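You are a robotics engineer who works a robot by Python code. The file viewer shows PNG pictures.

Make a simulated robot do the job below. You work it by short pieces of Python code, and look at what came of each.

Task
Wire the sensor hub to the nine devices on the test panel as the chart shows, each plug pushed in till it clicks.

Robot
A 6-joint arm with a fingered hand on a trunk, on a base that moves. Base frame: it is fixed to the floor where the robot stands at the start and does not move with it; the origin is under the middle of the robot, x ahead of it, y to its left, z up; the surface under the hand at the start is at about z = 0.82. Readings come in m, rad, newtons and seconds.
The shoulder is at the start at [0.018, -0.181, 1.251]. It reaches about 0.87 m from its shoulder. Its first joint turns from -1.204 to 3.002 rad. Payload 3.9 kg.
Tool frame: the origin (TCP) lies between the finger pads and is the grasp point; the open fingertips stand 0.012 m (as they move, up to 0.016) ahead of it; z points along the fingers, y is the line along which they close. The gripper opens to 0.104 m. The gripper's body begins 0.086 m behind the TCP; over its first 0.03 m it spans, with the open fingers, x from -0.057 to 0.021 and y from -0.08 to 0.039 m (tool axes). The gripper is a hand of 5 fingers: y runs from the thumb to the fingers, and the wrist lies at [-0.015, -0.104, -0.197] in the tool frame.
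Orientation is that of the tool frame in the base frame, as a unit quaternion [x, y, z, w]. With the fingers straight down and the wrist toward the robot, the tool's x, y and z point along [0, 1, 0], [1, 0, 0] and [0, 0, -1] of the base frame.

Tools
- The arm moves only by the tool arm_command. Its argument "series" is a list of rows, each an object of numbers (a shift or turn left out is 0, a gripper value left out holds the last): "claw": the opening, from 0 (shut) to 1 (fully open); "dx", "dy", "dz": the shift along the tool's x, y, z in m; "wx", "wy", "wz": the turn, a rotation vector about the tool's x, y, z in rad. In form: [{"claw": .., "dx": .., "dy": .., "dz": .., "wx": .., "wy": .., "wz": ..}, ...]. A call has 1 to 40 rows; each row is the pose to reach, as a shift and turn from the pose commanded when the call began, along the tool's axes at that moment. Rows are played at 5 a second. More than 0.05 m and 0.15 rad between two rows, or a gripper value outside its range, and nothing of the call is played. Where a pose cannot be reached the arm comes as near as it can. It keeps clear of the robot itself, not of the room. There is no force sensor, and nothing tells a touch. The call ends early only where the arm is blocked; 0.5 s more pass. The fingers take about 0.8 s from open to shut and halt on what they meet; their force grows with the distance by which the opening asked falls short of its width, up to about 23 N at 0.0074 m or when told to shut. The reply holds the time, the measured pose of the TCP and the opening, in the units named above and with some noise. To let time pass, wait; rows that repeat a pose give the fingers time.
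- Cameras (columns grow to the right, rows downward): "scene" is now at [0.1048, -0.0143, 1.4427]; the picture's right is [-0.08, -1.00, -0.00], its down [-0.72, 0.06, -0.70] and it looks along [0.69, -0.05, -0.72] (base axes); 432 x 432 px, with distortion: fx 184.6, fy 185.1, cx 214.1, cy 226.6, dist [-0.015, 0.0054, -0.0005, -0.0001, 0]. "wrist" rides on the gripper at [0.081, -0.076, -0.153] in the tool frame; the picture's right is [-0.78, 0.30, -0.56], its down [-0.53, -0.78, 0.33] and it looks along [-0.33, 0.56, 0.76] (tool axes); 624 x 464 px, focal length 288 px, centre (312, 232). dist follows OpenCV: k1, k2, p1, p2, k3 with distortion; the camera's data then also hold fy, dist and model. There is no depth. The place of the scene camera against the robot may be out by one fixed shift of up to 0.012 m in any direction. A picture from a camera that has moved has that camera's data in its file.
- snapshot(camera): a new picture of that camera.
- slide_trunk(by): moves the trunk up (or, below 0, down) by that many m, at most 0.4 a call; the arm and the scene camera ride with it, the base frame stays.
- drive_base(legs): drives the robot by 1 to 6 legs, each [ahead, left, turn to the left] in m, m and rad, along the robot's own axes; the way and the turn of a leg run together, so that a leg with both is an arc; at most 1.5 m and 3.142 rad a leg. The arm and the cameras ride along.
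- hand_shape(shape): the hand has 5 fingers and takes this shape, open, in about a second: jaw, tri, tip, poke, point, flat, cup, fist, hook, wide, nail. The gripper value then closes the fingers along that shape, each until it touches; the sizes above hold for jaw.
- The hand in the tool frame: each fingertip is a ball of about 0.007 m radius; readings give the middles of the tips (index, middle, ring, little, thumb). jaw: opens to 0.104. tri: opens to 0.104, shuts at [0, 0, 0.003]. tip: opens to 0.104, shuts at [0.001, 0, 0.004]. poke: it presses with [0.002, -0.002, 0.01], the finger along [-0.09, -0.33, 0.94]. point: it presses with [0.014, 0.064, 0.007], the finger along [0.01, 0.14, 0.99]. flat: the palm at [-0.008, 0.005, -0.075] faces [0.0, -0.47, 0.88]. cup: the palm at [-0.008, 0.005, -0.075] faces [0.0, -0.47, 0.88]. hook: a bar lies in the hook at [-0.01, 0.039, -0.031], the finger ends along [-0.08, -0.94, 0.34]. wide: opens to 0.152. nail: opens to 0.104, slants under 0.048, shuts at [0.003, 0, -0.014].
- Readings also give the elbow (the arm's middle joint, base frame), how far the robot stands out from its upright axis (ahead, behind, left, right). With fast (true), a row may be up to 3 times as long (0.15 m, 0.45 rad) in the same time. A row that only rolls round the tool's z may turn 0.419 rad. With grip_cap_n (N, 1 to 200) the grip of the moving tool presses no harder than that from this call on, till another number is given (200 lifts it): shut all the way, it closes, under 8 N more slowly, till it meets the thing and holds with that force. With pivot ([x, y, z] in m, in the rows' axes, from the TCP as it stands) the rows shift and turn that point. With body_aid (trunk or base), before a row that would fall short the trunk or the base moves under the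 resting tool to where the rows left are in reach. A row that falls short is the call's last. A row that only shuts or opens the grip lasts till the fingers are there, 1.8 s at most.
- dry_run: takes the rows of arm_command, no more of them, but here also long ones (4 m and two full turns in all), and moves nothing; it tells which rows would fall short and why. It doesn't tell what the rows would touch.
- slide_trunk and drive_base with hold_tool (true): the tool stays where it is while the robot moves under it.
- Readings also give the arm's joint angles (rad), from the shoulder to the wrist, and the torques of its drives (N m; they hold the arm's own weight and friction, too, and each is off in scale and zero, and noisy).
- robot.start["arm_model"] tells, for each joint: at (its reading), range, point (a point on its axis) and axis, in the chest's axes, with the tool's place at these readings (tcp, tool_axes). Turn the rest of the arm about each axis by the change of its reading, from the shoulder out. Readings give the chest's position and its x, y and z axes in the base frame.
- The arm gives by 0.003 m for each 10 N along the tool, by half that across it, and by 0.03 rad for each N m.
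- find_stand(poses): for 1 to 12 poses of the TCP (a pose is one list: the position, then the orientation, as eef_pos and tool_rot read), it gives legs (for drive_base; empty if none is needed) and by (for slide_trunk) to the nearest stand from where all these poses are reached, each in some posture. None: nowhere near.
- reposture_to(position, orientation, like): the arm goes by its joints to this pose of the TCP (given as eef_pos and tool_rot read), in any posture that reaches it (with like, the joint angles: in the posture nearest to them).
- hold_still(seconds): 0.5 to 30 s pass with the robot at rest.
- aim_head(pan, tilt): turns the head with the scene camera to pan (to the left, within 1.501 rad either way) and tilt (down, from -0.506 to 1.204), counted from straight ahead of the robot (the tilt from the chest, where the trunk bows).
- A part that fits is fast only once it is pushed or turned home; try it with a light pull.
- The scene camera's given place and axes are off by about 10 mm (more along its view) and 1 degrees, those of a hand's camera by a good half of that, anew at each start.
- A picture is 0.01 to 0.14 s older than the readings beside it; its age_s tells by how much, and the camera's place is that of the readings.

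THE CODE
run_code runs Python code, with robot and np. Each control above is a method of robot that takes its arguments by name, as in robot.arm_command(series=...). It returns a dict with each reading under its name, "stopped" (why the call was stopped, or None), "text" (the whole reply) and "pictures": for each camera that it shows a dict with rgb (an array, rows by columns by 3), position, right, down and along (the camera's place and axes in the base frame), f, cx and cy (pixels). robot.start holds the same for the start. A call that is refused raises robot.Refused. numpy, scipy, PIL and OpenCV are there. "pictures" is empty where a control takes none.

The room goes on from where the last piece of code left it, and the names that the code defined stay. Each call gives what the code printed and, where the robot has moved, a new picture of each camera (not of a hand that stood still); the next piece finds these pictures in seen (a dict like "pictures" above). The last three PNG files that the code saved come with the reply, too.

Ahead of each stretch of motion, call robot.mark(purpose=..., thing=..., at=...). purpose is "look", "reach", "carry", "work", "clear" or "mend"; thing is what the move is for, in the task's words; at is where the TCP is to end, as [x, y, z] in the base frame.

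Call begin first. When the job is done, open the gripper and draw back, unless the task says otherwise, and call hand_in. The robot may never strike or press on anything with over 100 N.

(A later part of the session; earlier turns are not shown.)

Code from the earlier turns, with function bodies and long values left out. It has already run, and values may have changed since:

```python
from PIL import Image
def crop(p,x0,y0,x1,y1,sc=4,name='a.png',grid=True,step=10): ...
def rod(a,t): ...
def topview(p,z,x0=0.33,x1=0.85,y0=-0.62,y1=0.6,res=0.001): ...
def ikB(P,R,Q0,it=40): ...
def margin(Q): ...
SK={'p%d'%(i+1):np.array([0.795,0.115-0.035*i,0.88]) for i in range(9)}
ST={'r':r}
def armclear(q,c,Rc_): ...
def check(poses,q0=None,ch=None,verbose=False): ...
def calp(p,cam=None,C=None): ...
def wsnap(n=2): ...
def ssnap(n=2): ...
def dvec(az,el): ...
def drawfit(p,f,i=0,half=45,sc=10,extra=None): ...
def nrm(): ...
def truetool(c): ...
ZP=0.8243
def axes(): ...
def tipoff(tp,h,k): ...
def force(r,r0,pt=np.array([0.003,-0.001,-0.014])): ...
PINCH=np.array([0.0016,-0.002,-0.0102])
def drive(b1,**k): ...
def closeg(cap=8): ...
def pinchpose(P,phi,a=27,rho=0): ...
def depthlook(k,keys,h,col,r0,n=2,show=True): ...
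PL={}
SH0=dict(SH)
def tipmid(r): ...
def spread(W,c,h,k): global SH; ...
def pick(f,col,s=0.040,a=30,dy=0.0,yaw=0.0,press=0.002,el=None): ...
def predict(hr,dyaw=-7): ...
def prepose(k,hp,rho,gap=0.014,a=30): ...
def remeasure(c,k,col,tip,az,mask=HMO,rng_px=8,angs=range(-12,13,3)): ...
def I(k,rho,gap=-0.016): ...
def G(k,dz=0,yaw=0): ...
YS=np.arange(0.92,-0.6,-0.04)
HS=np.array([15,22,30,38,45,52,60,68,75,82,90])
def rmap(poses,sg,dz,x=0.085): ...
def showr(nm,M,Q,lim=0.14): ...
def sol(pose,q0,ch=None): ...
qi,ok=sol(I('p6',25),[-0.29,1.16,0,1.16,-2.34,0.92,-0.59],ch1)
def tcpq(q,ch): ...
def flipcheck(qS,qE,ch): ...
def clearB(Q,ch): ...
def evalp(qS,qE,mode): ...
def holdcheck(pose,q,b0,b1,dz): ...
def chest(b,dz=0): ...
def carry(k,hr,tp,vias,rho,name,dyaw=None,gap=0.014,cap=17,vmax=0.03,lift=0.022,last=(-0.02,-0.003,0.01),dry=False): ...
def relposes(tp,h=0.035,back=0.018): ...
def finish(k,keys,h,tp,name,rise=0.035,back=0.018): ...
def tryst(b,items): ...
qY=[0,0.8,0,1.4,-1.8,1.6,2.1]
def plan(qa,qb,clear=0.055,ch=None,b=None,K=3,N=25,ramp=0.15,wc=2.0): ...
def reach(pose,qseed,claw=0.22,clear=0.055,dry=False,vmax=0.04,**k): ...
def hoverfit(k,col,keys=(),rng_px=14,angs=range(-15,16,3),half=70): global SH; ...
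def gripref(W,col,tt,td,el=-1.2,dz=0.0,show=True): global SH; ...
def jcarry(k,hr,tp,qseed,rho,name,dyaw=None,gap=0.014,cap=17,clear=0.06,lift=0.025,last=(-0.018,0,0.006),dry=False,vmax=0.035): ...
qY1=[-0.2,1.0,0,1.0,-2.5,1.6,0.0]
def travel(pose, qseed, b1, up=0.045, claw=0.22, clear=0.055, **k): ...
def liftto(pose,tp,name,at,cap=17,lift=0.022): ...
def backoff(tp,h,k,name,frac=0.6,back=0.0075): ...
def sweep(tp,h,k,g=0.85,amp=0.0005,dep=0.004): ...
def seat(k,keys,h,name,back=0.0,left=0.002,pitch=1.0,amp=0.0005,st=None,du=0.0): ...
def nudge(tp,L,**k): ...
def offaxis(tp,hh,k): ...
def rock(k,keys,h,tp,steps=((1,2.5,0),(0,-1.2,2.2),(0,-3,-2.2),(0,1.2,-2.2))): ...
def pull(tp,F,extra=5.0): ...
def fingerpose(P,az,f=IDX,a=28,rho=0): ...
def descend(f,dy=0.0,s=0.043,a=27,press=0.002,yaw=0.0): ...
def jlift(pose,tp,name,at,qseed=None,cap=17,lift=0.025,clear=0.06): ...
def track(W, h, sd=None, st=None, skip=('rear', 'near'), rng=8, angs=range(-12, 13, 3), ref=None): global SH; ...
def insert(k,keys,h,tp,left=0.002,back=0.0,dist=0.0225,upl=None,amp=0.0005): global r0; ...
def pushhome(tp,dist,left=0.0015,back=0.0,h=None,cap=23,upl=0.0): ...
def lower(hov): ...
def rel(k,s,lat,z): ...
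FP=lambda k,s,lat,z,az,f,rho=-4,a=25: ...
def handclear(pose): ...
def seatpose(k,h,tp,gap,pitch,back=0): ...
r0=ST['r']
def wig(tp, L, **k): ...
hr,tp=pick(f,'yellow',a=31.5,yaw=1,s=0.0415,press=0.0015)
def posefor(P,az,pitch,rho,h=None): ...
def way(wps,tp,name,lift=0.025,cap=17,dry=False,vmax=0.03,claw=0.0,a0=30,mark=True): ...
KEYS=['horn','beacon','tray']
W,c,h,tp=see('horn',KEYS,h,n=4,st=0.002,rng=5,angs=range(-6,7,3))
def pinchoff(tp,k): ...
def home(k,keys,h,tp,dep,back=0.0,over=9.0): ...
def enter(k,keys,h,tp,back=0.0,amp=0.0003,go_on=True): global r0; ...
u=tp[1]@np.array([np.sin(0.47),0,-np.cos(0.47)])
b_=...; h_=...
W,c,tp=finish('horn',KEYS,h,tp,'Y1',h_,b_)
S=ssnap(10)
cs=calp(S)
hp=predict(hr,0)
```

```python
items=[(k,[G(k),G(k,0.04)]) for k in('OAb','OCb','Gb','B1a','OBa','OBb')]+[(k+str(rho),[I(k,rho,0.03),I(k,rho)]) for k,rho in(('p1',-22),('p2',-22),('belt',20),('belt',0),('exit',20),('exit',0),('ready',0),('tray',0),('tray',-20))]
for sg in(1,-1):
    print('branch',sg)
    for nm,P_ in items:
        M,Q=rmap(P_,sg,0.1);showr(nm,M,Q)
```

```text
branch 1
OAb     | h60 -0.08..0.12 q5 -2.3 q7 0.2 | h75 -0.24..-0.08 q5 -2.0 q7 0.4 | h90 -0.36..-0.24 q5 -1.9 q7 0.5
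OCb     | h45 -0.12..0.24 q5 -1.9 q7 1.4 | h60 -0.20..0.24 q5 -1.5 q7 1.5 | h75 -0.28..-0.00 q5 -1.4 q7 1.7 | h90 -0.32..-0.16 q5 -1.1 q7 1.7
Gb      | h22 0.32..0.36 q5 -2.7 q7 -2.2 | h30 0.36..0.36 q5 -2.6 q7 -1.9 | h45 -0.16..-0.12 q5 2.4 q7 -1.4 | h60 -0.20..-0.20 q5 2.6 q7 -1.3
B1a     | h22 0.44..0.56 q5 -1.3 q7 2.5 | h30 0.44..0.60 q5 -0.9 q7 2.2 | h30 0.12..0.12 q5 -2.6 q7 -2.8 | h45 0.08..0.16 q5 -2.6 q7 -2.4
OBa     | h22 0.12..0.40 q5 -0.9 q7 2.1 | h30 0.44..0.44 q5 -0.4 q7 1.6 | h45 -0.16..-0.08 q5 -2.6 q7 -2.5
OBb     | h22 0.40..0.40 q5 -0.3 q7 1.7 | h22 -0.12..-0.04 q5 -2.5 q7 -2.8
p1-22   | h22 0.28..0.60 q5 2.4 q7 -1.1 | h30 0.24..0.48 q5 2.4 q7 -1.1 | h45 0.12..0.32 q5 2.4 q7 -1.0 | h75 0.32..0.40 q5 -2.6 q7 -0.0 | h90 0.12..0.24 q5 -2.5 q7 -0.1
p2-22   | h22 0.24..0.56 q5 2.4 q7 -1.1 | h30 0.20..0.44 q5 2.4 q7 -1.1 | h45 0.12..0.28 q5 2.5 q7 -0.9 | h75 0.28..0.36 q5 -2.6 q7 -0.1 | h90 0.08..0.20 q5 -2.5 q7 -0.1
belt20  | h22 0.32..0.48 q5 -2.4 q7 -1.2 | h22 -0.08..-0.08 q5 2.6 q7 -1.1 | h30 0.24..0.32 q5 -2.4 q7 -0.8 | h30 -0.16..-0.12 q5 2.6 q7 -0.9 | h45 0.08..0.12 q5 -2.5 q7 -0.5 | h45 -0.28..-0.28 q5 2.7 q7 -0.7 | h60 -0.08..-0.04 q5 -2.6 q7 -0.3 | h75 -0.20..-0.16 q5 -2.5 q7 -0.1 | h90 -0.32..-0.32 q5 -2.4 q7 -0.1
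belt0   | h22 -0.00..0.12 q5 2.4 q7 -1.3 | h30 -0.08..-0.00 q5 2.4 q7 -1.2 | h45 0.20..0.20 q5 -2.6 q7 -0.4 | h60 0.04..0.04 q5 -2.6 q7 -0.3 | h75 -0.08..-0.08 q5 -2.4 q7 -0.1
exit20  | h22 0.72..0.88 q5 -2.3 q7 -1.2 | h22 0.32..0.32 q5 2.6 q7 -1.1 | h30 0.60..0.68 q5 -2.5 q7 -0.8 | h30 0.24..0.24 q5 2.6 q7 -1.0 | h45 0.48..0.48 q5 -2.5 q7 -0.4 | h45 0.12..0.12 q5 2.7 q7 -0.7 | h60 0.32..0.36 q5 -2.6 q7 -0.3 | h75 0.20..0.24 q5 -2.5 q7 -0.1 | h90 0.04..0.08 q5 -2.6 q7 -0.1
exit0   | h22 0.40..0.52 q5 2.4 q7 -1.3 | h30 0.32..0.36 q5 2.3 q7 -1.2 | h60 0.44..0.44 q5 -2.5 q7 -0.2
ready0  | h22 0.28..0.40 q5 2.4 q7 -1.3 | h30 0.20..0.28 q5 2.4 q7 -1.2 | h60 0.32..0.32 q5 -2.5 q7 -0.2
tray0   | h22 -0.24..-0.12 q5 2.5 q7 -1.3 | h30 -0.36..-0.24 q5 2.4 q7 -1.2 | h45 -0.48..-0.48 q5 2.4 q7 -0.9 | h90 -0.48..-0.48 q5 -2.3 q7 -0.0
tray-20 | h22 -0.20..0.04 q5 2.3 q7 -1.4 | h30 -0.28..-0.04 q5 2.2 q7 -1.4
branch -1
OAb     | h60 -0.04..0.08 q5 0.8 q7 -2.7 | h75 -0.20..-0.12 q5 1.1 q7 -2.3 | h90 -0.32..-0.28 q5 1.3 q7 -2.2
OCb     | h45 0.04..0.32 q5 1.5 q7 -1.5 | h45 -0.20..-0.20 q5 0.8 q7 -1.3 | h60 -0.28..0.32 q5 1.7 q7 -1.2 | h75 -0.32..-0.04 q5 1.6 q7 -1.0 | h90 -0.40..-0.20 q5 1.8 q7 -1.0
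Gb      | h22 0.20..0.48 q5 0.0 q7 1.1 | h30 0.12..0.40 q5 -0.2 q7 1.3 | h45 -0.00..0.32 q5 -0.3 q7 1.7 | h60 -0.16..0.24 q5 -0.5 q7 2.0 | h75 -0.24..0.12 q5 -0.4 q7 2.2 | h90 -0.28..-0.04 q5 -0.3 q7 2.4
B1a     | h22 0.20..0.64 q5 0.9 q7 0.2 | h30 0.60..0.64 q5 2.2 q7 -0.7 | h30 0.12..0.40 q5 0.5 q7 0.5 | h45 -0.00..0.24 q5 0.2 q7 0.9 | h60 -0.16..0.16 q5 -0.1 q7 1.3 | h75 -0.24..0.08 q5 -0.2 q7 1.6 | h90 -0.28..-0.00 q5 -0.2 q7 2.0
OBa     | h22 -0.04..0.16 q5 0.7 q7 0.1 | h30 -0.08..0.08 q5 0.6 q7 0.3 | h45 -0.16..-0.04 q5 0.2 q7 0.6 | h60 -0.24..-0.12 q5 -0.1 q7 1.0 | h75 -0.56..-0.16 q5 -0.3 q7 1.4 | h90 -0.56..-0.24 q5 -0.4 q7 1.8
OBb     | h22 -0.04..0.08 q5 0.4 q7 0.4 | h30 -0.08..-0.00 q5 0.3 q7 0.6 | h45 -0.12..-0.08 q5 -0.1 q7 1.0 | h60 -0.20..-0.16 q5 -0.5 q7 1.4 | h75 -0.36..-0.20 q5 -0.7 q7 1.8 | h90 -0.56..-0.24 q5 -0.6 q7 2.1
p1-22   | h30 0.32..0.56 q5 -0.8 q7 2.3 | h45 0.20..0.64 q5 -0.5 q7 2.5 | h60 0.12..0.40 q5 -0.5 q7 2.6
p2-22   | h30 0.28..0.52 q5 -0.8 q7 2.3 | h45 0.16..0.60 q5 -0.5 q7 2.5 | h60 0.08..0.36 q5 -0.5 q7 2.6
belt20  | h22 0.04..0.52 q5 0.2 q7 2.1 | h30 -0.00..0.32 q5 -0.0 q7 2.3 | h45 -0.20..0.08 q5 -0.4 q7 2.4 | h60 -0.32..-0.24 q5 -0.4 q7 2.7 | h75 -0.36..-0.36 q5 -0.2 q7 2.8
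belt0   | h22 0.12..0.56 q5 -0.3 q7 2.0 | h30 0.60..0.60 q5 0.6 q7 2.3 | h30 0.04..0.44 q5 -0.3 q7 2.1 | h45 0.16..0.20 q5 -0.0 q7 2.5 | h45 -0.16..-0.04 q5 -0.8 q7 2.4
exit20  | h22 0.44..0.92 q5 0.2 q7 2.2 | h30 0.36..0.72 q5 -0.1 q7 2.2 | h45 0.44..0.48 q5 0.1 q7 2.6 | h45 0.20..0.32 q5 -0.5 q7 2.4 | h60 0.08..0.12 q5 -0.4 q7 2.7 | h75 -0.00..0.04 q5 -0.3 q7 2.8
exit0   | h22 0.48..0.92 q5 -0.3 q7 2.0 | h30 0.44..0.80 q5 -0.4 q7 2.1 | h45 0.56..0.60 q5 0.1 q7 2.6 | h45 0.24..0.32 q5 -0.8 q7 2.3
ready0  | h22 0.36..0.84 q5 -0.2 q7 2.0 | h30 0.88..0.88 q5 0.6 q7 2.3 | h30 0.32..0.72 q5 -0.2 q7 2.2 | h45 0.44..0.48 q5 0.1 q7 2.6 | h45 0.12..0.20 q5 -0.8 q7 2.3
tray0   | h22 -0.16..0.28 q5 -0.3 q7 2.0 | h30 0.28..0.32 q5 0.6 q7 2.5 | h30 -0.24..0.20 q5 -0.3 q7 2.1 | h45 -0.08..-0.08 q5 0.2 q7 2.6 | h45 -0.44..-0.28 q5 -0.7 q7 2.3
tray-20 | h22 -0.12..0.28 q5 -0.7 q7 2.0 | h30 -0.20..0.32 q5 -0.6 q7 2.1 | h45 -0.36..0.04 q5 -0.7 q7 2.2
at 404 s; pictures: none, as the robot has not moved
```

```python
for hd,y in((52,0.06),(55,0.04),(58,0.02),(60,0.0),(60,0.04)):
    qq=tryst(np.array([0.085,y,np.radians(hd)]),[(G('OAb'),qY1),(G('OAb',0.035),qY1),(G('OAb',0.07),qY1)]);print(qq.round(2))
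for hd,y in((45,-0.16),(45,-0.2),(45,-0.24),(50,-0.24),(50,-0.27),(40,-0.14),(35,-0.08)):
    qq=tryst(np.array([0.085,y,np.radians(hd)]),[(I('tray',25,0.035),qi),(I('tray',25,0.014),qi),(I('tray',25),qi),(G('Y2b'),qY)]);
```

```text
[0.085 0.06 ] 52 ok m0.36 q2 0.99 cl0.027 | ok m0.35 q2 1.09 cl0.024 | ok m0.34 q2 1.20 cl0.030
[-0.41  1.2   0.    0.98 -2.16  1.66  0.13]
[0.085 0.04 ] 55 ok m0.40 q2 1.00 cl0.025 | ok m0.37 q2 1.11 cl0.021 | ok m0.38 q2 1.24 cl0.026
[-0.52  1.24  0.    1.01 -2.04  1.63  0.19]
[0.085 0.02 ] 58 ok m0.41 q2 1.02 cl0.022 | ok m0.39 q2 1.13 cl0.019 | ok m0.43 q2 1.28 cl0.023
[-0.63  1.28  0.    1.04 -1.92  1.58  0.25]
[0.085 0.   ] 60 ok m0.40 q2 1.02 cl0.020 | ok m0.39 q2 1.14 cl0.017 | ok m0.44 q2 1.29 cl0.021
[-0.67  1.29  0.    1.07 -1.86  1.56  0.3 ]
[0.085 0.04 ] 60 ok m0.40 q2 1.05 cl0.023 | ok m0.48 q2 1.17 cl0.019 | ok m0.33 q2 1.33 cl0.024
[-0.82  1.33  0.    1.01 -1.75  1.44  0.23]
[ 0.085 -0.16 ] 45 ok m0.59 q2 1.37 cl0.111 | ok m0.54 q2 1.28 cl0.094 | ok m0.46 q2 1.19 cl0.070 | ok m0.68 q2 0.28 cl0.065
[ 0.085 -0.2  ] 45 ok m0.40 q2 1.14 cl0.115 | ok m0.37 q2 1.10 cl0.097 | ok m0.31 q2 1.04 cl0.072 | ok m0.61 q2 0.21 cl0.065
[ 0.085 -0.24 ] 45 ok m0.24 q2 0.96 cl0.118 | ok m0.21 q2 0.94 cl0.100 | ok m0.17 q2 0.90 cl0.074 | ok m0.55 q2 0.14 cl0.065
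[ 0.085 -0.24 ] 50 ok m0.43 q2 1.18 cl0.111 | ok m0.40 q2 1.14 cl0.093 | ok m0.35 q2 1.08 cl0.068 | ok m0.62 q2 0.22 cl0.065
[ 0.085 -0.27 ] 50 ok m0.30 q2 1.03 cl0.114 | ok m0.28 q2 1.01 cl0.095 | ok m0.23 q2 0.97 cl0.069 | ok m0.58 q2 0.18 cl0.065
[ 0.085 -0.14 ] 40 ok m0.45 q2 1.19 cl0.118 | ok m0.41 q2 1.13 cl0.101 | ok m0.34 q2 1.05 cl0.077 | ok m0.64 q2 0.24 cl0.065
[ 0.085 -0.08 ] 35 ok m0.48 q2 1.20 cl0.124 | ok m0.43 q2 1.13 cl0.107 | ok m0.35 q2 1.05 cl0.084 | ok m0.66 q2 0.28 cl0.066
at 404 s; pictures: none, as the robot has not moved
```

```python
b=np.array(ST['r']['robot x, y, heading'])
for yw in(0,5):
    qq=tryst(b,[(G('OAb',0,yw),qY1),(G('OAb',0.035,yw),qY1),(G('OAb',0.07,yw),qY1)]);print(qq.round(2))
PP=reach(G('OAb',0.034),qY1,dry=True,clear=0.04)
for p,R in PP: print((p+R@PINCH).round(3),round(np.degrees(np.arctan2(*(R@hr['d'])[[1,0]]))),round(np.degrees((R@hr['d'])[2])),handclear((p,R)).min())
```

```text
[ 0.076 -0.018] 45 NO m0.00 q2 0.79 cl0.028 | ok m0.07 q2 0.86 cl0.027 | ok m0.02 q2 0.93 cl0.035
[ 0.11  0.93  0.    1.03 -2.7   1.99  0.04]
[ 0.076 -0.018] 45 NO m0.00 q2 0.80 cl0.039 | ok m0.07 q2 0.87 cl0.038 | ok m0.04 q2 0.94 cl0.045
[ 0.05  0.94  0.    1.1  -2.7   1.97  0.01]
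plan: short 0.002 len 0.18 z 0.838..0.891
13 {'ok': True, 'marg': np.float64(0.04), 'step': np.float64(0.22), 'arm': np.float64(0.027), 'hand': np.float64(0.032), 'q': array([ 0.18,  0.84,  0.  ,  0.91, -2.82,  1.91,  0.01])}
[ 0.745 -0.41   0.891] 1 -3 0.032
[ 0.731 -0.409  0.883] -6 -6 0.036
[ 0.719 -0.405  0.875] -12 -9 0.039
[ 0.71  -0.401  0.869] -17 -11 0.04
[ 0.7   -0.395  0.864] -23 -13 0.04
[ 0.688 -0.386  0.86 ] -28 -15 0.04
[ 0.674 -0.373  0.856] -34 -17 0.039
[ 0.658 -0.357  0.852] -41 -19 0.038
[ 0.647 -0.342  0.848] -49 -17 0.038
[ 0.644 -0.33   0.848] -55 -14 0.037
[ 0.644 -0.317  0.851] -60 -8 0.036
[ 0.646 -0.307  0.855] -63 -4 0.036
[ 0.647 -0.302  0.858] -64 -2 0.037
at 404 s; pictures: none, as the robot has not moved
```

```python
hov=G('OAb',0.034)
robot.mark(purpose='reach',thing='orange lead from port 5',at=hov[0].tolist())
travel(hov,qY1,[0.085,0.06,np.radians(52)],up=0.025,claw=0.22,clear=0.04)
W=wsnap(4);c=calp(W);Image.fromarray(topview(c,0.822,0.42,0.78,-0.44,-0.04,0.0004)).save('a.png')
S=ssnap(6);Image.fromarray(topview(calp(S),0.826,0.3,0.85,-0.55,0.55,0.001)).save('b.png')
```

```text
via [ 0.589 -0.457  0.872] [-0.36  1.16  0.    0.95 -2.22  1.67  0.1 ]
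plan: short 0.000 len 0.18 z 0.865..0.891
12 {'ok': True, 'marg': np.float64(0.23), 'step': np.float64(0.21), 'arm': np.float64(0.069), 'hand': np.float64(0.032), 'q': array([-0.36,  1.16,  0.  ,  0.95, -2.22,  1.67,  0.1 ])}
go n=12 err mm [ 1.2  0.5 -2.1] rot [-3. -6. -2.] t 406.8 stop None p [0.5873, -0.4573, 0.8745] gap 0.0244 q [-0.421, 1.197, 0.0, 1.0, -2.162, 1.656, 0.15] base [0.0762, -0.0185, 0.788]
drive clear [0.031 0.067] max base x 0.085 tcp ends [ 0.641 -0.313  0.879]
t 408.6 stop None p [0.6449, -0.314, 0.8756] gap 0.0244 q [-0.417, 1.196, 0.0, 0.995, -2.161, 1.658, 0.145] base [0.0854, 0.0572, 0.907]
at 409 s; pictures: scene, wrist, a.png, b.png
```

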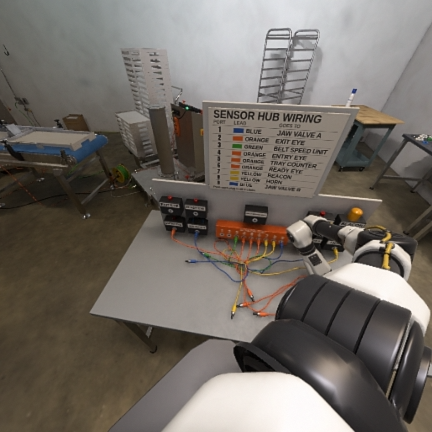

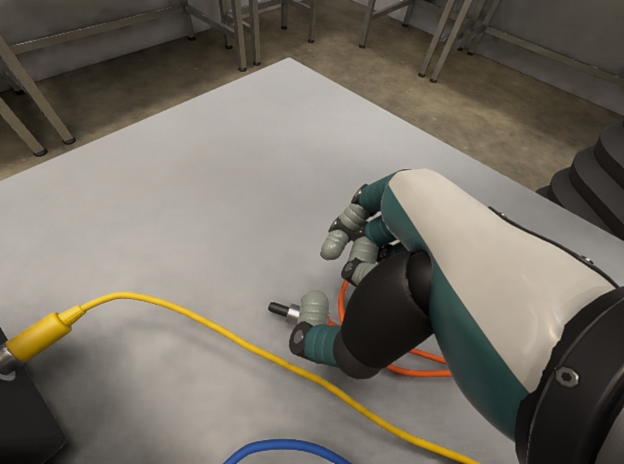

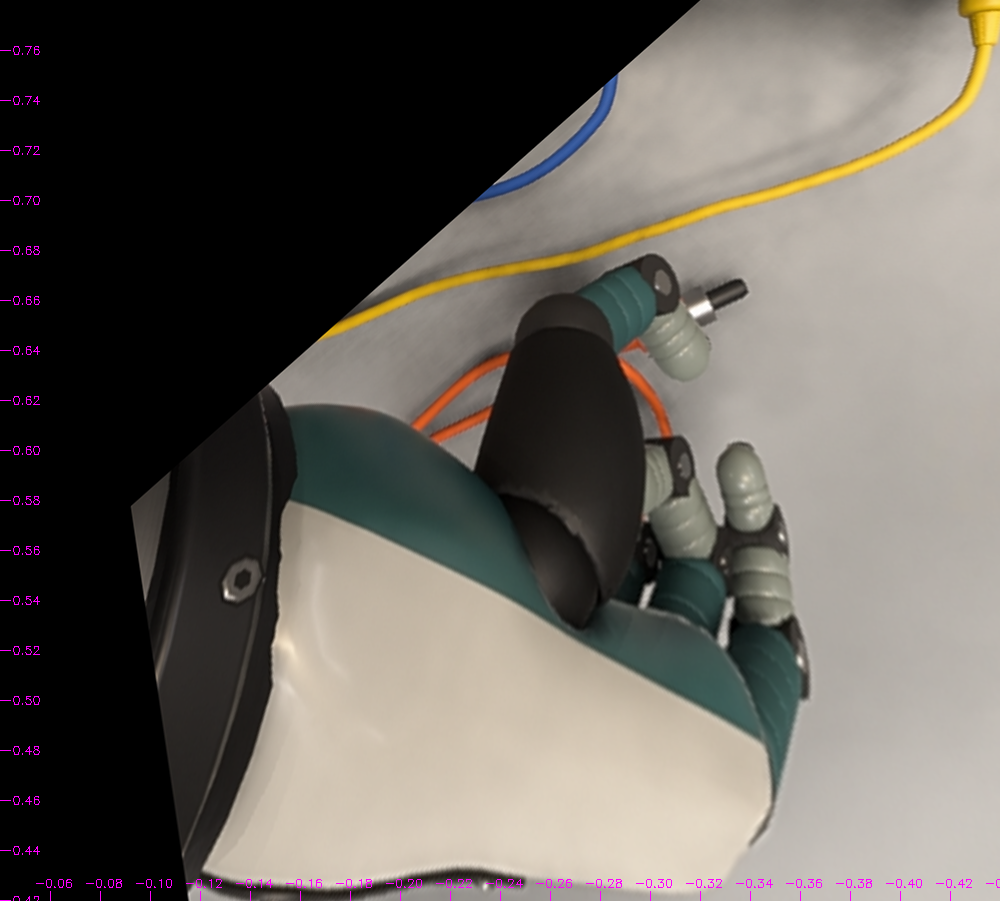

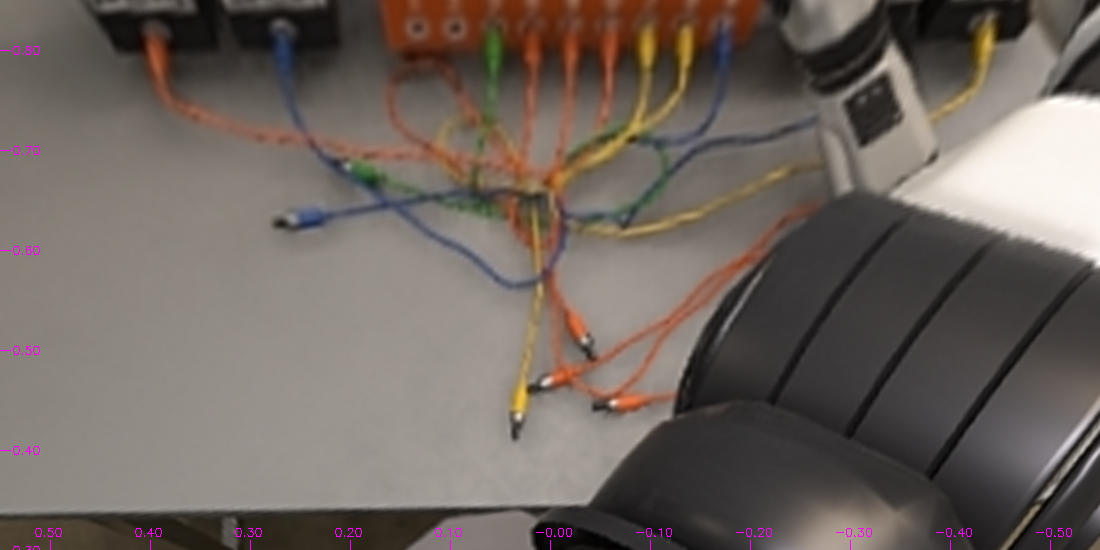

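```python
PL['OAb']=(np.array([0.6655,-0.338,ZP]),dvec(np.radians(-65),0));hov=G('OAb',0.028)
lower((hov[0]+[-0.003,0.004,0],hov[1]))
W,c,f=hoverfit('OAb','orange')
A=topview(c,0.820,0.56,0.74,-0.38,-0.2,0.00027);S=ssnap(6);B=topview(calp(S),0.820,0.56,0.74,-0.38,-0.2,0.00027);Image.fromarray(np.hstack([A,B])).save('b.png')
```

```text
{'ok': True, 'marg': np.float64(0.33), 'step': np.float64(0.12), 'arm': np.float64(0.024), 'hand': np.float64(0.031), 'q': array([-0.23,  1.06,  0.  ,  0.88, -2.37,  1.67,  0.07])}
go n=2 err mm [-1.8 -2.1 -0.5] rot [-1. -0. -6.] t 410.2 stop None p [0.6472, -0.2999, 0.8432] gap 0.0244 q [-0.25, 1.072, 0.0, 0.908, -2.354, 1.686, 0.101] base [0.0853, 0.0569, 0.907]
NO RINGS
plug [ 0.6662 -0.3356  0.8243] z30 0.8244 [-65.3  -0.3] n 53 rms 0.28 sc 2449 | in tool mid [-7.7 -4.  16. ] [0.864 0.001 0.504]
at 410 s; pictures: scene, wrist, a.png, b.png
```

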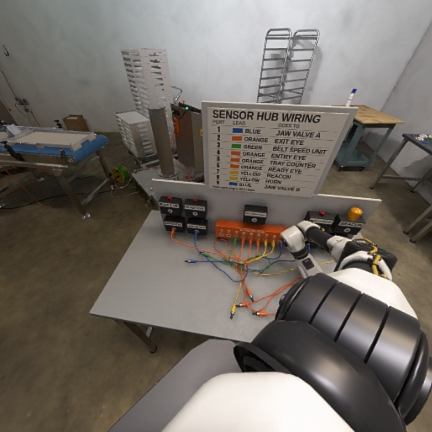

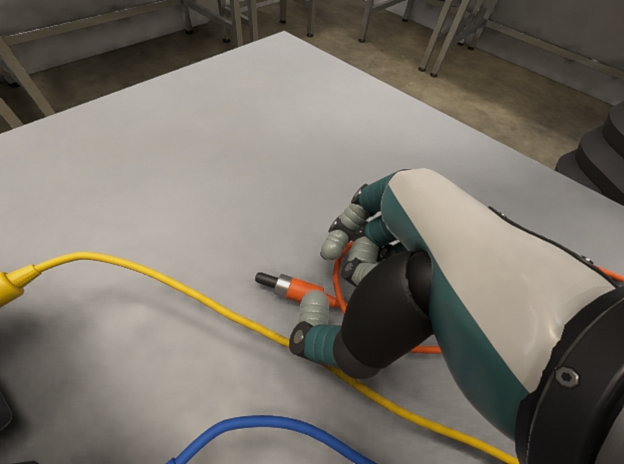

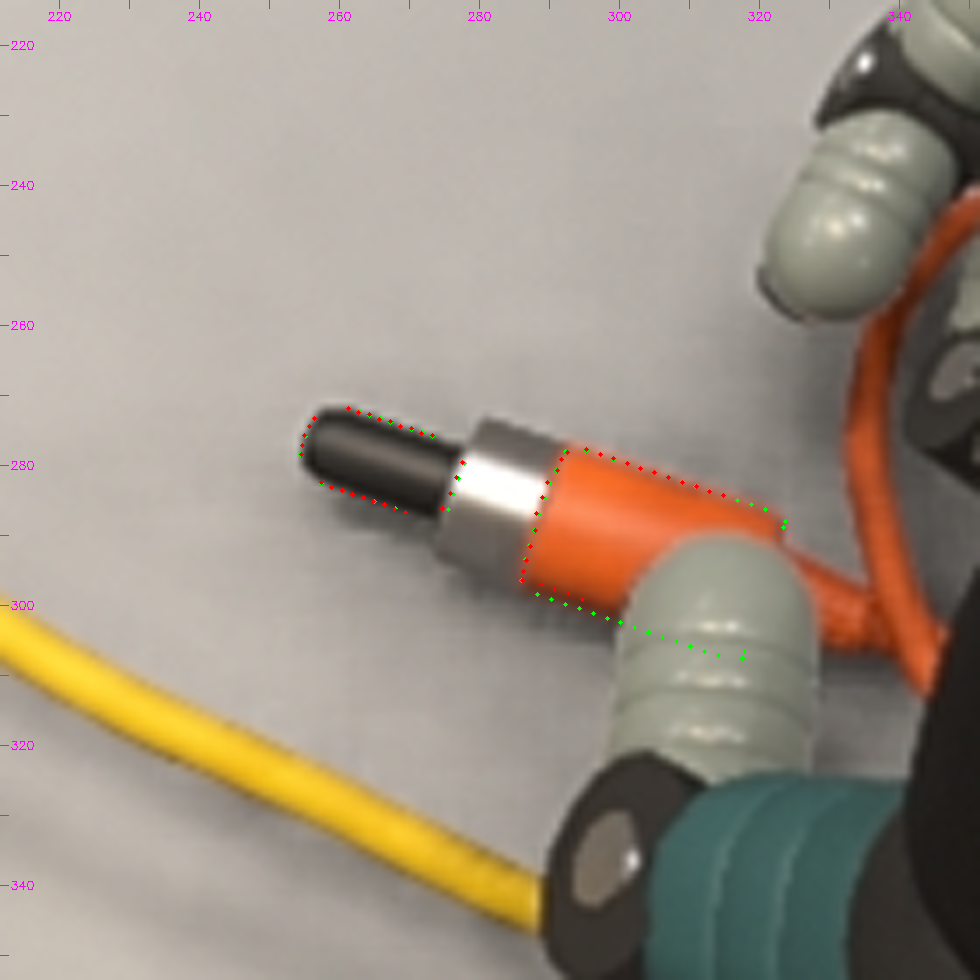

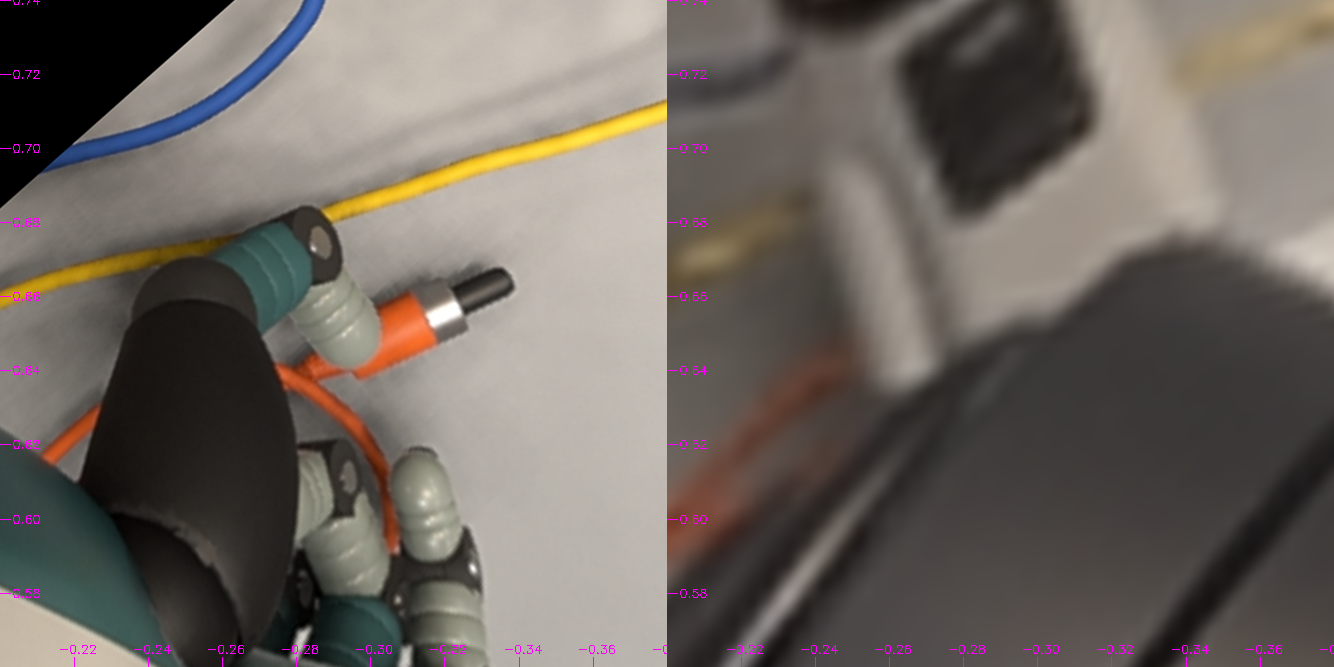

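```python
ra=ST['r'];gp,gR=descend(f,s=0.0405,a=30.5,dy=-0.0,yaw=1,press=0.002);print('F',force(ST['r'],ra)[0])
W=wsnap(2);c=calp(W);tp=truetool(c);print(tp[0]-gp);crop(W,230,210,390,370,6,'a.png')
```

```text
go n=6 err mm [ 0.8 -2.1 -2.3] rot [ 7. -4.  9.] t 411.9 stop None p [0.6483, -0.301, 0.8151] gap 0.0236 q [-0.133, 0.983, 0.0, 0.784, -2.515, 1.651, 0.033] base [0.0853, 0.0569, 0.907]
  tips [0.0016, 0.0187, -0.0141] [0.003, -0.0189, -0.0134] tq [2.73, 15.05, 0.1, 1.07, 0.54, 0.42, -0.04]
F [-0.   1.5 -2. ]
[-0.001   0.0005 -0.0005]
at 412 s; pictures: scene, wrist, a.png
```

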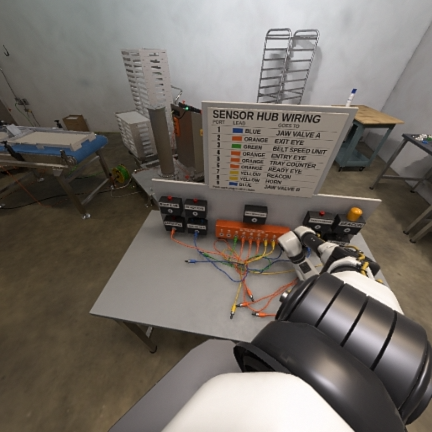

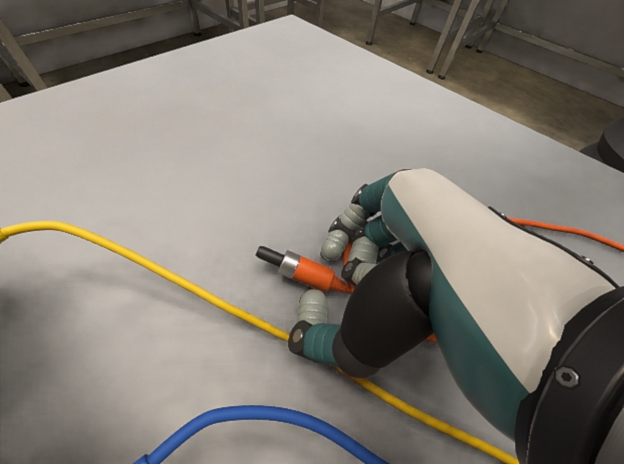

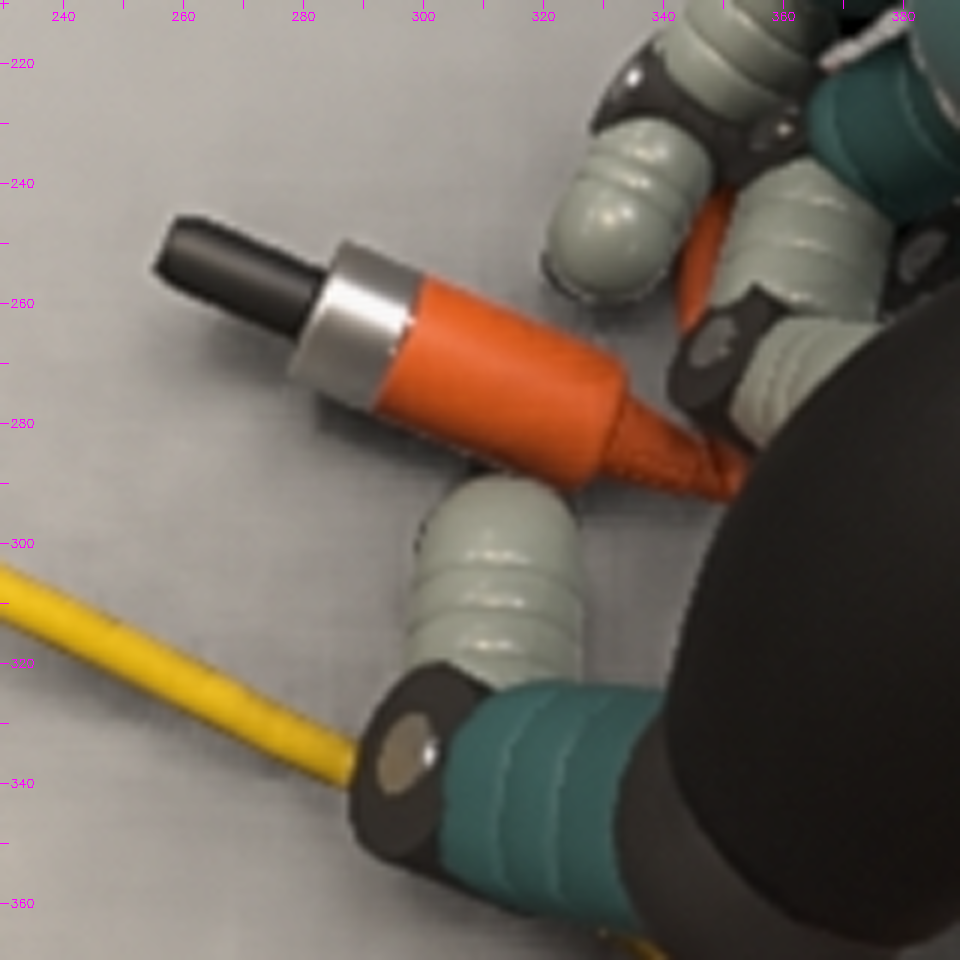

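```python
closeg()
W=wsnap(4);tp=truetool(calp(W));tt=gR.T@(f['tip']-gp)
hr=gripref(W,'orange',tt,gR.T@f['d'],el=np.degrees(f['d'][2]));hr['sh']={k:0.3*hr['sh'][k]+0.7*SH0[k] for k in SH0}
print(SH0)
Image.fromarray(drawfit(hr['cW'],hr,0,55,9)).save('a.png')
```

```text
closed gap 0.0085 [0.0033, 0.0111, -0.0127] [0.0032, -0.0142, -0.0156]
in hand tip [39.7 -2.3  5.4] mid [  5.8  -3.6 -11.7] yaw 1.9 tilt 26.8 n 52 rms 0.24 sd 0.66
ref tip [ 4.4 -1.4 -9.5] s 3.4 axis-tips [-1.8 -0.1  3. ] yaw 5.5 tilt 30.8 n 21 rms 0.38 sd [19.28  2.21 11.43]
  shape {'s1': -22.01, 's2': -13.28, 'rb': 6.75, 'rp': 4.01}
{'rp': np.float64(0.00392787072234582), 'rt': 0.0028, 'ch': 0.0012, 's1': np.float64(0.01652777725016757), 's2': np.float64(0.02504691829612281), 's3': 0.0476, 'rb': np.float64(0.007396315366533489), 'rc': 0.0075}
at 414 s; pictures: scene, wrist, a.png
```

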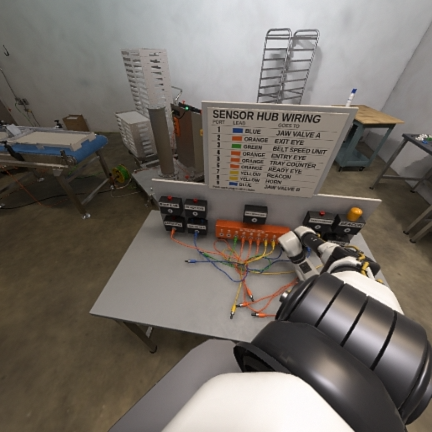

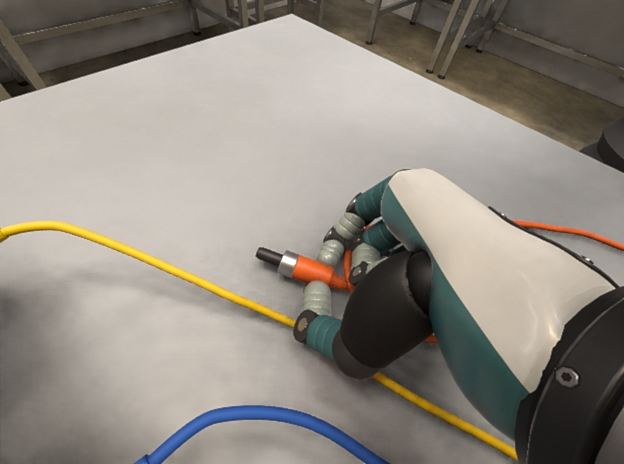

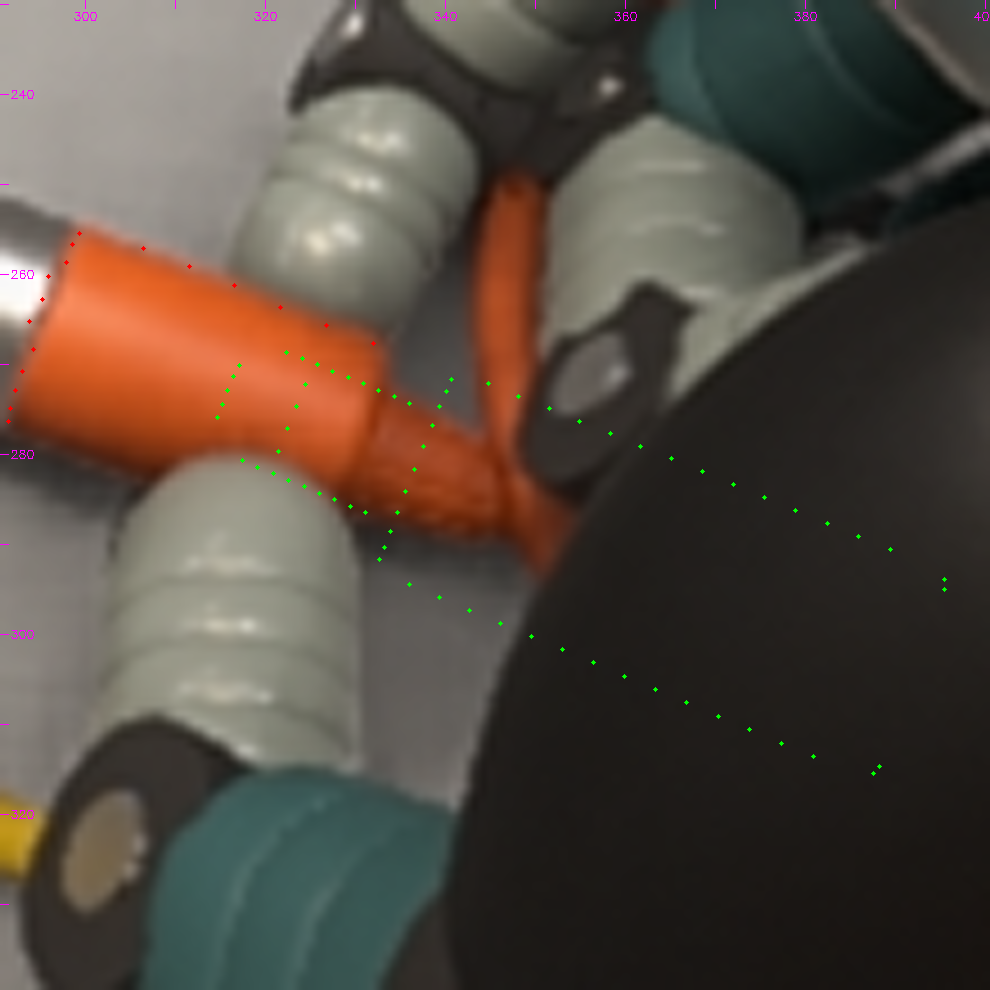

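```python
d0=np.array([np.cos(np.radians(30)),0,np.sin(np.radians(30))])
hr=dict(tip=np.array([0.0035,-0.002,-0.0097])+0.04*d0,d=d0,sh=dict(SH0),col='orange')
h=track(W,dict(tip=np.array([0.0397,-0.0023,0.0054]),d=np.array([0.893,0.033,0.45])),st=0.006)
Image.fromarray(drawfit(h['cW'],h,0,55,9)).save('a.png')
b0=np.array(ST['r']['robot x, y, heading']);b1=np.array([0.085,0.04,np.radians(22)])
tryst(b1,[(I('tray',25,0.035),qi),(I('tray',25),qi),(G('Y2b'),qY),(I('beacon',25,0.035),qi),(I('beacon',25),qi)])
def holdtest(pose,b0,b1,q0,n=8):
    q=np.array(q0);m=[];cl=[]
    for u in np.linspace(0,1,n):
        ch=chest(b0*(1-u)+b1*u,0.1);q,ok=sol(pose,q,ch);m.append(min(margin(q),1.5-q[1],abs(q[5])-0.25) if ok else -1);cl.append(min(armclear(q,*ch)))
    return min(m),min(cl),q
res=[]
q=np.array(ST['r']['joint angles'])
for x in(0.67,0.70):
  for y in(-0.36,-0.32,-0.28):
    for z in(0.89,0.92):
      for az in(-35,-20,-5):
        for pitch in(0,-12):
          for rho in(10,20,30):
            m,cl,qq=holdtest(pinchpose([x,y,z],az,30+pitch,rho),b0,b1,q,5);res.append((m,cl,x,y,z,az,pitch,rho))
res=sorted([r_ for r_ in res if r_[1]>0.02],reverse=True)
for r_ in res[:14]: print(np.round(r_,3))
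```

```text
track tip [39.6 -1.7  6.6] s 41.6 axis-tips [-1.6 -0.6  3.4] yaw 0.5 tilt 24.5 n 52 rms 0.28 sd [0.13 0.16 0.3 ]
   tip off ref plane: free -3.9 used -3.9 (tip edges 5)
[0.085 0.04 ] 22 ok m0.39 q2 1.02 cl0.147 | ok m0.24 q2 0.88 cl0.106 | ok m0.49 q2 0.32 cl0.068 | ok m0.66 q2 1.18 cl0.139 | ok m0.43 q2 1.01 cl0.092
[ -1.      0.067   0.7    -0.28    0.92  -35.      0.     10.   ]
[ -1.      0.061   0.67   -0.28    0.92  -35.    -12.     10.   ]
[ -1.      0.061   0.7    -0.28    0.89  -35.      0.     10.   ]
[ -1.     0.06   0.7   -0.32   0.92 -35.     0.    10.  ]
[ -1.      0.059   0.7    -0.36    0.89  -35.      0.     10.   ]
[ -1.      0.057   0.67   -0.28    0.92  -35.      0.     10.   ]
[ -1.      0.057   0.67   -0.28    0.89  -20.      0.     10.   ]
[ -1.      0.056   0.7    -0.32    0.89  -35.      0.     10.   ]
[ -1.      0.054   0.67   -0.28    0.89  -35.    -12.     10.   ]
[ -1.      0.053   0.7    -0.36    0.92  -20.      0.     10.   ]
[ -1.      0.052   0.67   -0.32    0.92  -35.    -12.     10.   ]
[ -1.      0.052   0.7    -0.32    0.89  -20.      0.     10.   ]
[ -1.      0.052   0.67   -0.28    0.89  -35.      0.     10.   ]
[ -1.     0.05   0.7   -0.28   0.92 -20.     0.    10.  ]
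at 414 s; pictures: a.png
```

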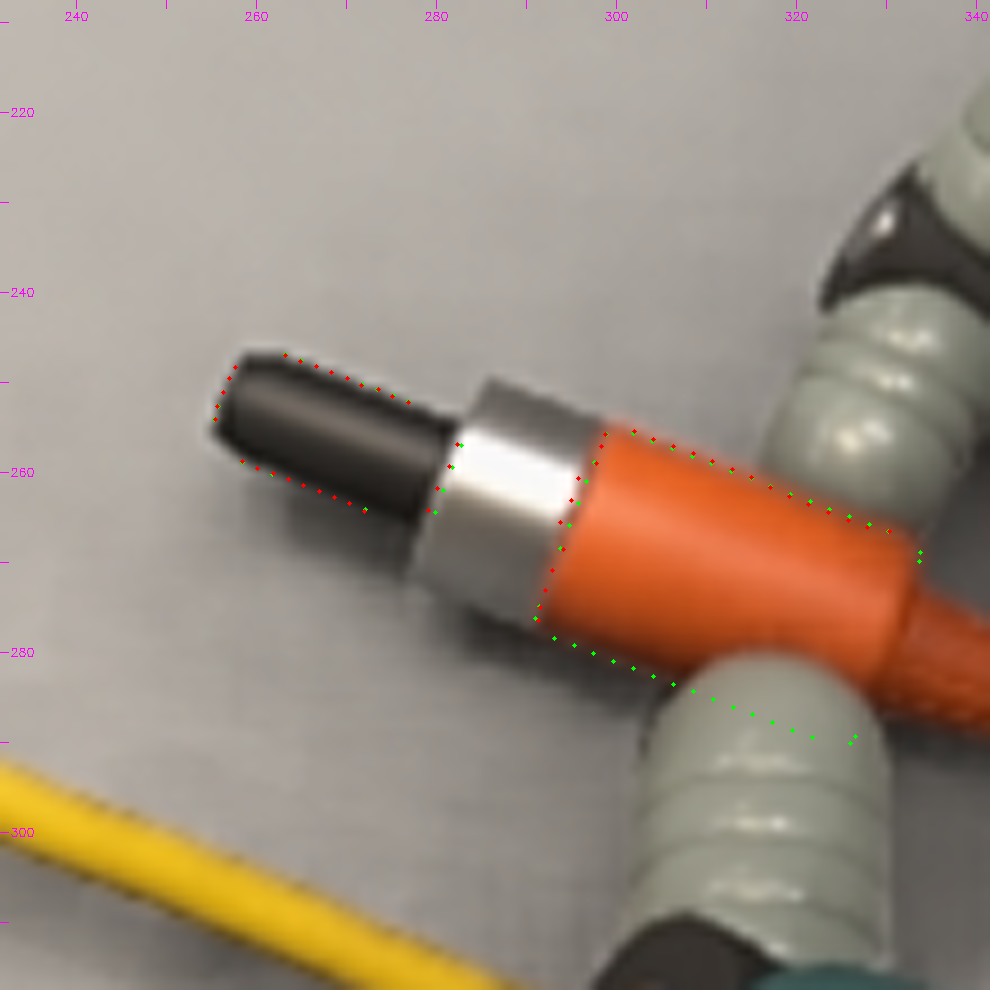

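```python
import itertools
C=list(itertools.product((0.62,0.66,0.70),(-0.40,-0.34,-0.28,-0.22),(0.88,0.91,0.94),(-65,-50,-35,-20,-5),(8,-4,-16),(0,12,24,36)))
PS=[pinchpose([x,y,z],az,30+pt,rho) for x,y,z,az,pt,rho in C];Pp=np.array([p for p,R in PS]);Rr=np.array([R for p,R in PS])
def holdB(b0,b1,n=6):
    Q=np.tile([-0.3,1.1,0,1.0,-2.3,1.3,-0.1],(len(C),1));M=np.full(len(C),9.);CL=M.copy()
    for u in np.linspace(0,1,n):
        c_,R_=chest(b0*(1-u)+b1*u,0.1);Q,ok=ikB((Pp-c_)@R_,R_.T@Rr,Q,30)
        M=np.minimum(M,np.where(ok,np.minimum(margin(Q),np.minimum(1.5-Q[:,1],Q[:,5]-0.25)),-1));CL=np.minimum(CL,clearB(Q,(c_,R_))[0])
    return M,CL
for y1,h1 in((0.06,22),(0.10,22),(0.0,30),(-0.08,37),(-0.17,45),(-0.23,50)):
    M,CL=holdB(b0,np.array([0.085,y1,np.radians(h1)]));M[CL<0.02]=-1;print(y1,h1)
    for i in np.argsort(-M)[:4]: print('   ',C[i],M[i].round(2),CL[i].round(3))
```

```text
0.06 22
    (0.7, -0.4, 0.88, -50, -16, 24) 0.1 0.049
    (0.7, -0.34, 0.88, -65, -16, 24) 0.03 0.052
    (0.7, -0.4, 0.88, -5, -16, 36) 0.01 0.04
    (0.7, -0.28, 0.88, -65, -16, 24) 0.0 0.051
0.1 22
    (0.7, -0.28, 0.88, -65, -16, 24) 0.03 0.051
    (0.7, -0.22, 0.88, -50, -16, 24) 0.02 0.051
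    (0.7, -0.34, 0.88, -65, -16, 24) 0.01 0.052
    (0.7, -0.22, 0.94, -20, 8, 0) -1.0 0.093
0.0 30
    (0.7, -0.4, 0.88, -65, -16, 24) 0.23 0.052
    (0.66, -0.4, 0.88, -65, -16, 12) 0.19 0.05
    (0.66, -0.34, 0.88, -65, -16, 12) 0.14 0.053
    (0.7, -0.4, 0.88, -65, -4, 24) 0.14 0.051
-0.08 37
    (0.66, -0.4, 0.88, -65, -16, 12) 0.21 0.04
    (0.7, -0.4, 0.88, -65, -16, 24) 0.21 0.04
    (0.7, -0.4, 0.88, -65, -4, 24) 0.19 0.045
    (0.66, -0.4, 0.88, -65, -4, 12) 0.18 0.053
-0.17 45
    (0.66, -0.4, 0.88, -65, -16, 12) 0.18 0.027
    (0.7, -0.4, 0.88, -50, -4, 12) 0.17 0.038
    (0.7, -0.34, 0.88, -50, -16, 12) 0.17 0.024
    (0.7, -0.4, 0.88, -65, -4, 24) 0.17 0.036
-0.23 50
    (0.7, -0.4, 0.88, -50, -4, 12) 0.18 0.033
    (0.66, -0.4, 0.88, -65, -16, 12) 0.15 0.021
    (0.7, -0.4, 0.88, -65, -4, 24) 0.14 0.032
    (0.7, -0.22, 0.88, -65, -16, 24) 0.14 0.037
at 414 s; pictures: none, as the robot has not moved
```

```python
for y1,h1 in((-0.06,30),(-0.08,30),(-0.10,32),(-0.04,27)):
    b1=np.array([0.085,y1,np.radians(h1)])
    for rt,rb_ in((25,15),(32,20)):
        tryst(b1,[(I('tray',rt,0.03),qi),(I('tray',rt,-0.022),qi),(G('Y2b'),qY),(I('beacon',rb_,0.035),qi),(I('beacon',rb_,-0.022),qi)])
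    M,CL=holdB(b0,b1);M[CL<0.02]=-1
    for i in np.argsort(-M)[:3]: print('   ',C[i],M[i].round(2),CL[i].round(3))
```

```text
[ 0.085 -0.06 ] 30 ok m0.36 q2 1.04 cl0.128 | ok m0.23 q2 0.91 cl0.086 | ok m0.60 q2 0.24 cl0.066 | ok m0.50 q2 1.33 cl0.126 | ok m0.28 q2 1.09 cl0.088
[ 0.085 -0.06 ] 30 ok m0.53 q2 1.10 cl0.125 | ok m0.40 q2 0.96 cl0.089 | ok m0.60 q2 0.24 cl0.066 | ok m0.65 q2 1.39 cl0.126 | ok m0.41 q2 1.12 cl0.086
    (0.7, -0.4, 0.88, -65, -16, 24) 0.23 0.047
    (0.66, -0.4, 0.88, -65, -16, 12) 0.14 0.045
    (0.7, -0.4, 0.88, -50, -16, 24) 0.13 0.049
[ 0.085 -0.08 ] 30 ok m0.29 q2 0.98 cl0.128 | ok m0.18 q2 0.86 cl0.086 | ok m0.60 q2 0.20 cl0.066 | ok m0.43 q2 1.26 cl0.126 | ok m0.24 q2 1.05 cl0.088
[ 0.085 -0.08 ] 30 ok m0.46 q2 1.04 cl0.125 | ok m0.34 q2 0.91 cl0.088 | ok m0.60 q2 0.20 cl0.066 | ok m0.57 q2 1.32 cl0.126 | ok m0.36 q2 1.09 cl0.086
    (0.7, -0.4, 0.88, -65, -16, 24) 0.22 0.045
    (0.7, -0.4, 0.88, -50, -16, 24) 0.13 0.049
    (0.66, -0.4, 0.88, -65, -16, 12) 0.12 0.044
[ 0.085 -0.1  ] 32 ok m0.29 q2 0.99 cl0.126 | ok m0.18 q2 0.88 cl0.083 | ok m0.59 q2 0.19 cl0.066 | ok m0.45 q2 1.30 cl0.123 | ok m0.26 q2 1.08 cl0.087
[ 0.085 -0.1  ] 32 ok m0.46 q2 1.06 cl0.124 | ok m0.35 q2 0.93 cl0.085 | ok m0.59 q2 0.19 cl0.066 | ok m0.60 q2 1.37 cl0.122 | ok m0.39 q2 1.12 cl0.086
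    (0.7, -0.4, 0.88, -65, -16, 24) 0.21 0.042
    (0.66, -0.4, 0.88, -65, -16, 12) 0.17 0.041
    (0.7, -0.4, 0.88, -50, -16, 24) 0.13 0.049
[ 0.085 -0.04 ] 27 ok m0.32 q2 0.99 cl0.133 | ok m0.19 q2 0.86 cl0.091 | ok m0.56 q2 0.23 cl0.066 | ok m0.42 q2 1.23 cl0.132 | ok m0.22 q2 1.03 cl0.088
[ 0.085 -0.04 ] 27 ok m0.49 q2 1.04 cl0.128 | ok m0.36 q2 0.90 cl0.091 | ok m0.56 q2 0.23 cl0.066 | ok m0.56 q2 1.27 cl0.132 | ok m0.34 q2 1.05 cl0.086
    (0.7, -0.4, 0.88, -65, -16, 24) 0.17 0.05
    (0.7, -0.4, 0.88, -50, -16, 24) 0.13 0.049
    (0.7, -0.34, 0.88, -65, -16, 24) 0.1 0.051
at 414 s; pictures: none, as the robot has not moved
```

```python
b1=np.array([0.085,-0.07,np.radians(30)]);hold=pinchpose([0.692,-0.40,0.885],-65,30-15,23)
print(holdtest(hold,b0,b1,np.array(ST['r']['joint angles'])))
r=way([([0.662,-0.335,0.857],-65,-4,8),hold],tp,'orange lead from port 5 to the tray counter',lift=0.014,vmax=0.025)
W=wsnap(2);h=track(W,h,st=0.006)
r=drive(b1,hold_tool=True)
W=wsnap(2);h=track(W,h,st=0.006);tp=truetool(calp(W))
S=ssnap(6);Image.fromarray(topview(calp(S),0.826,0.3,0.85,-0.55,0.55,0.001)).save('a.png')
```

```text
(np.float64(0.16890826987186403), np.float64(0.04885606757480704), array([ 0.3147,  0.8615,  0.    ,  0.9577, -2.6173,  1.6343, -0.2301]))
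11 {'ok': True, 'marg': np.float64(0.16), 'step': np.float64(0.16), 'arm': np.float64(0.025), 'hand': np.float64(0.031), 'q': array([-0.99,  1.35,  0.  ,  0.72, -1.19,  0.94, -0.41])} q2max 1.35
go n=11 err mm [-2.7 -0.7  2.2] rot [ 4. -2. -1.] t 417.3 stop None p [0.6971, -0.3994, 0.8726] gap 0.0083 q [-1.042, 1.372, 0.0, 0.75, -1.147, 0.918, -0.396] base [0.0853, 0.0569, 0.907]
track tip [40.2 -2.9  4.5] s 42.1 axis-tips [-1.9 -0.3  4.7] yaw -1.9 tilt 21.6 n 52 rms 0.28 sd [0.14 0.17 0.31]
   tip off ref plane: free -6.0 used -6.0 (tip edges 5)
drive clear [0.068 0.06 ] max base x 0.091 tcp ends [ 0.48  -0.72   0.877]
t 421.2 stop None p [0.702, -0.3907, 0.8752] gap 0.0082 q [0.319, 0.857, 0.0, 0.984, -2.623, 1.66, -0.209] base [0.0882, -0.0666, 0.535]
track tip [40.2 -2.8  4.5] s 41.7 axis-tips [-1.8  0.1  4.6] yaw -2.1 tilt 21.6 n 52 rms 0.25 sd [0.14 0.17 0.31]
   tip off ref plane: free -6.1 used -6.1 (tip edges 5)
at 421 s; pictures: scene, wrist, a.png
```

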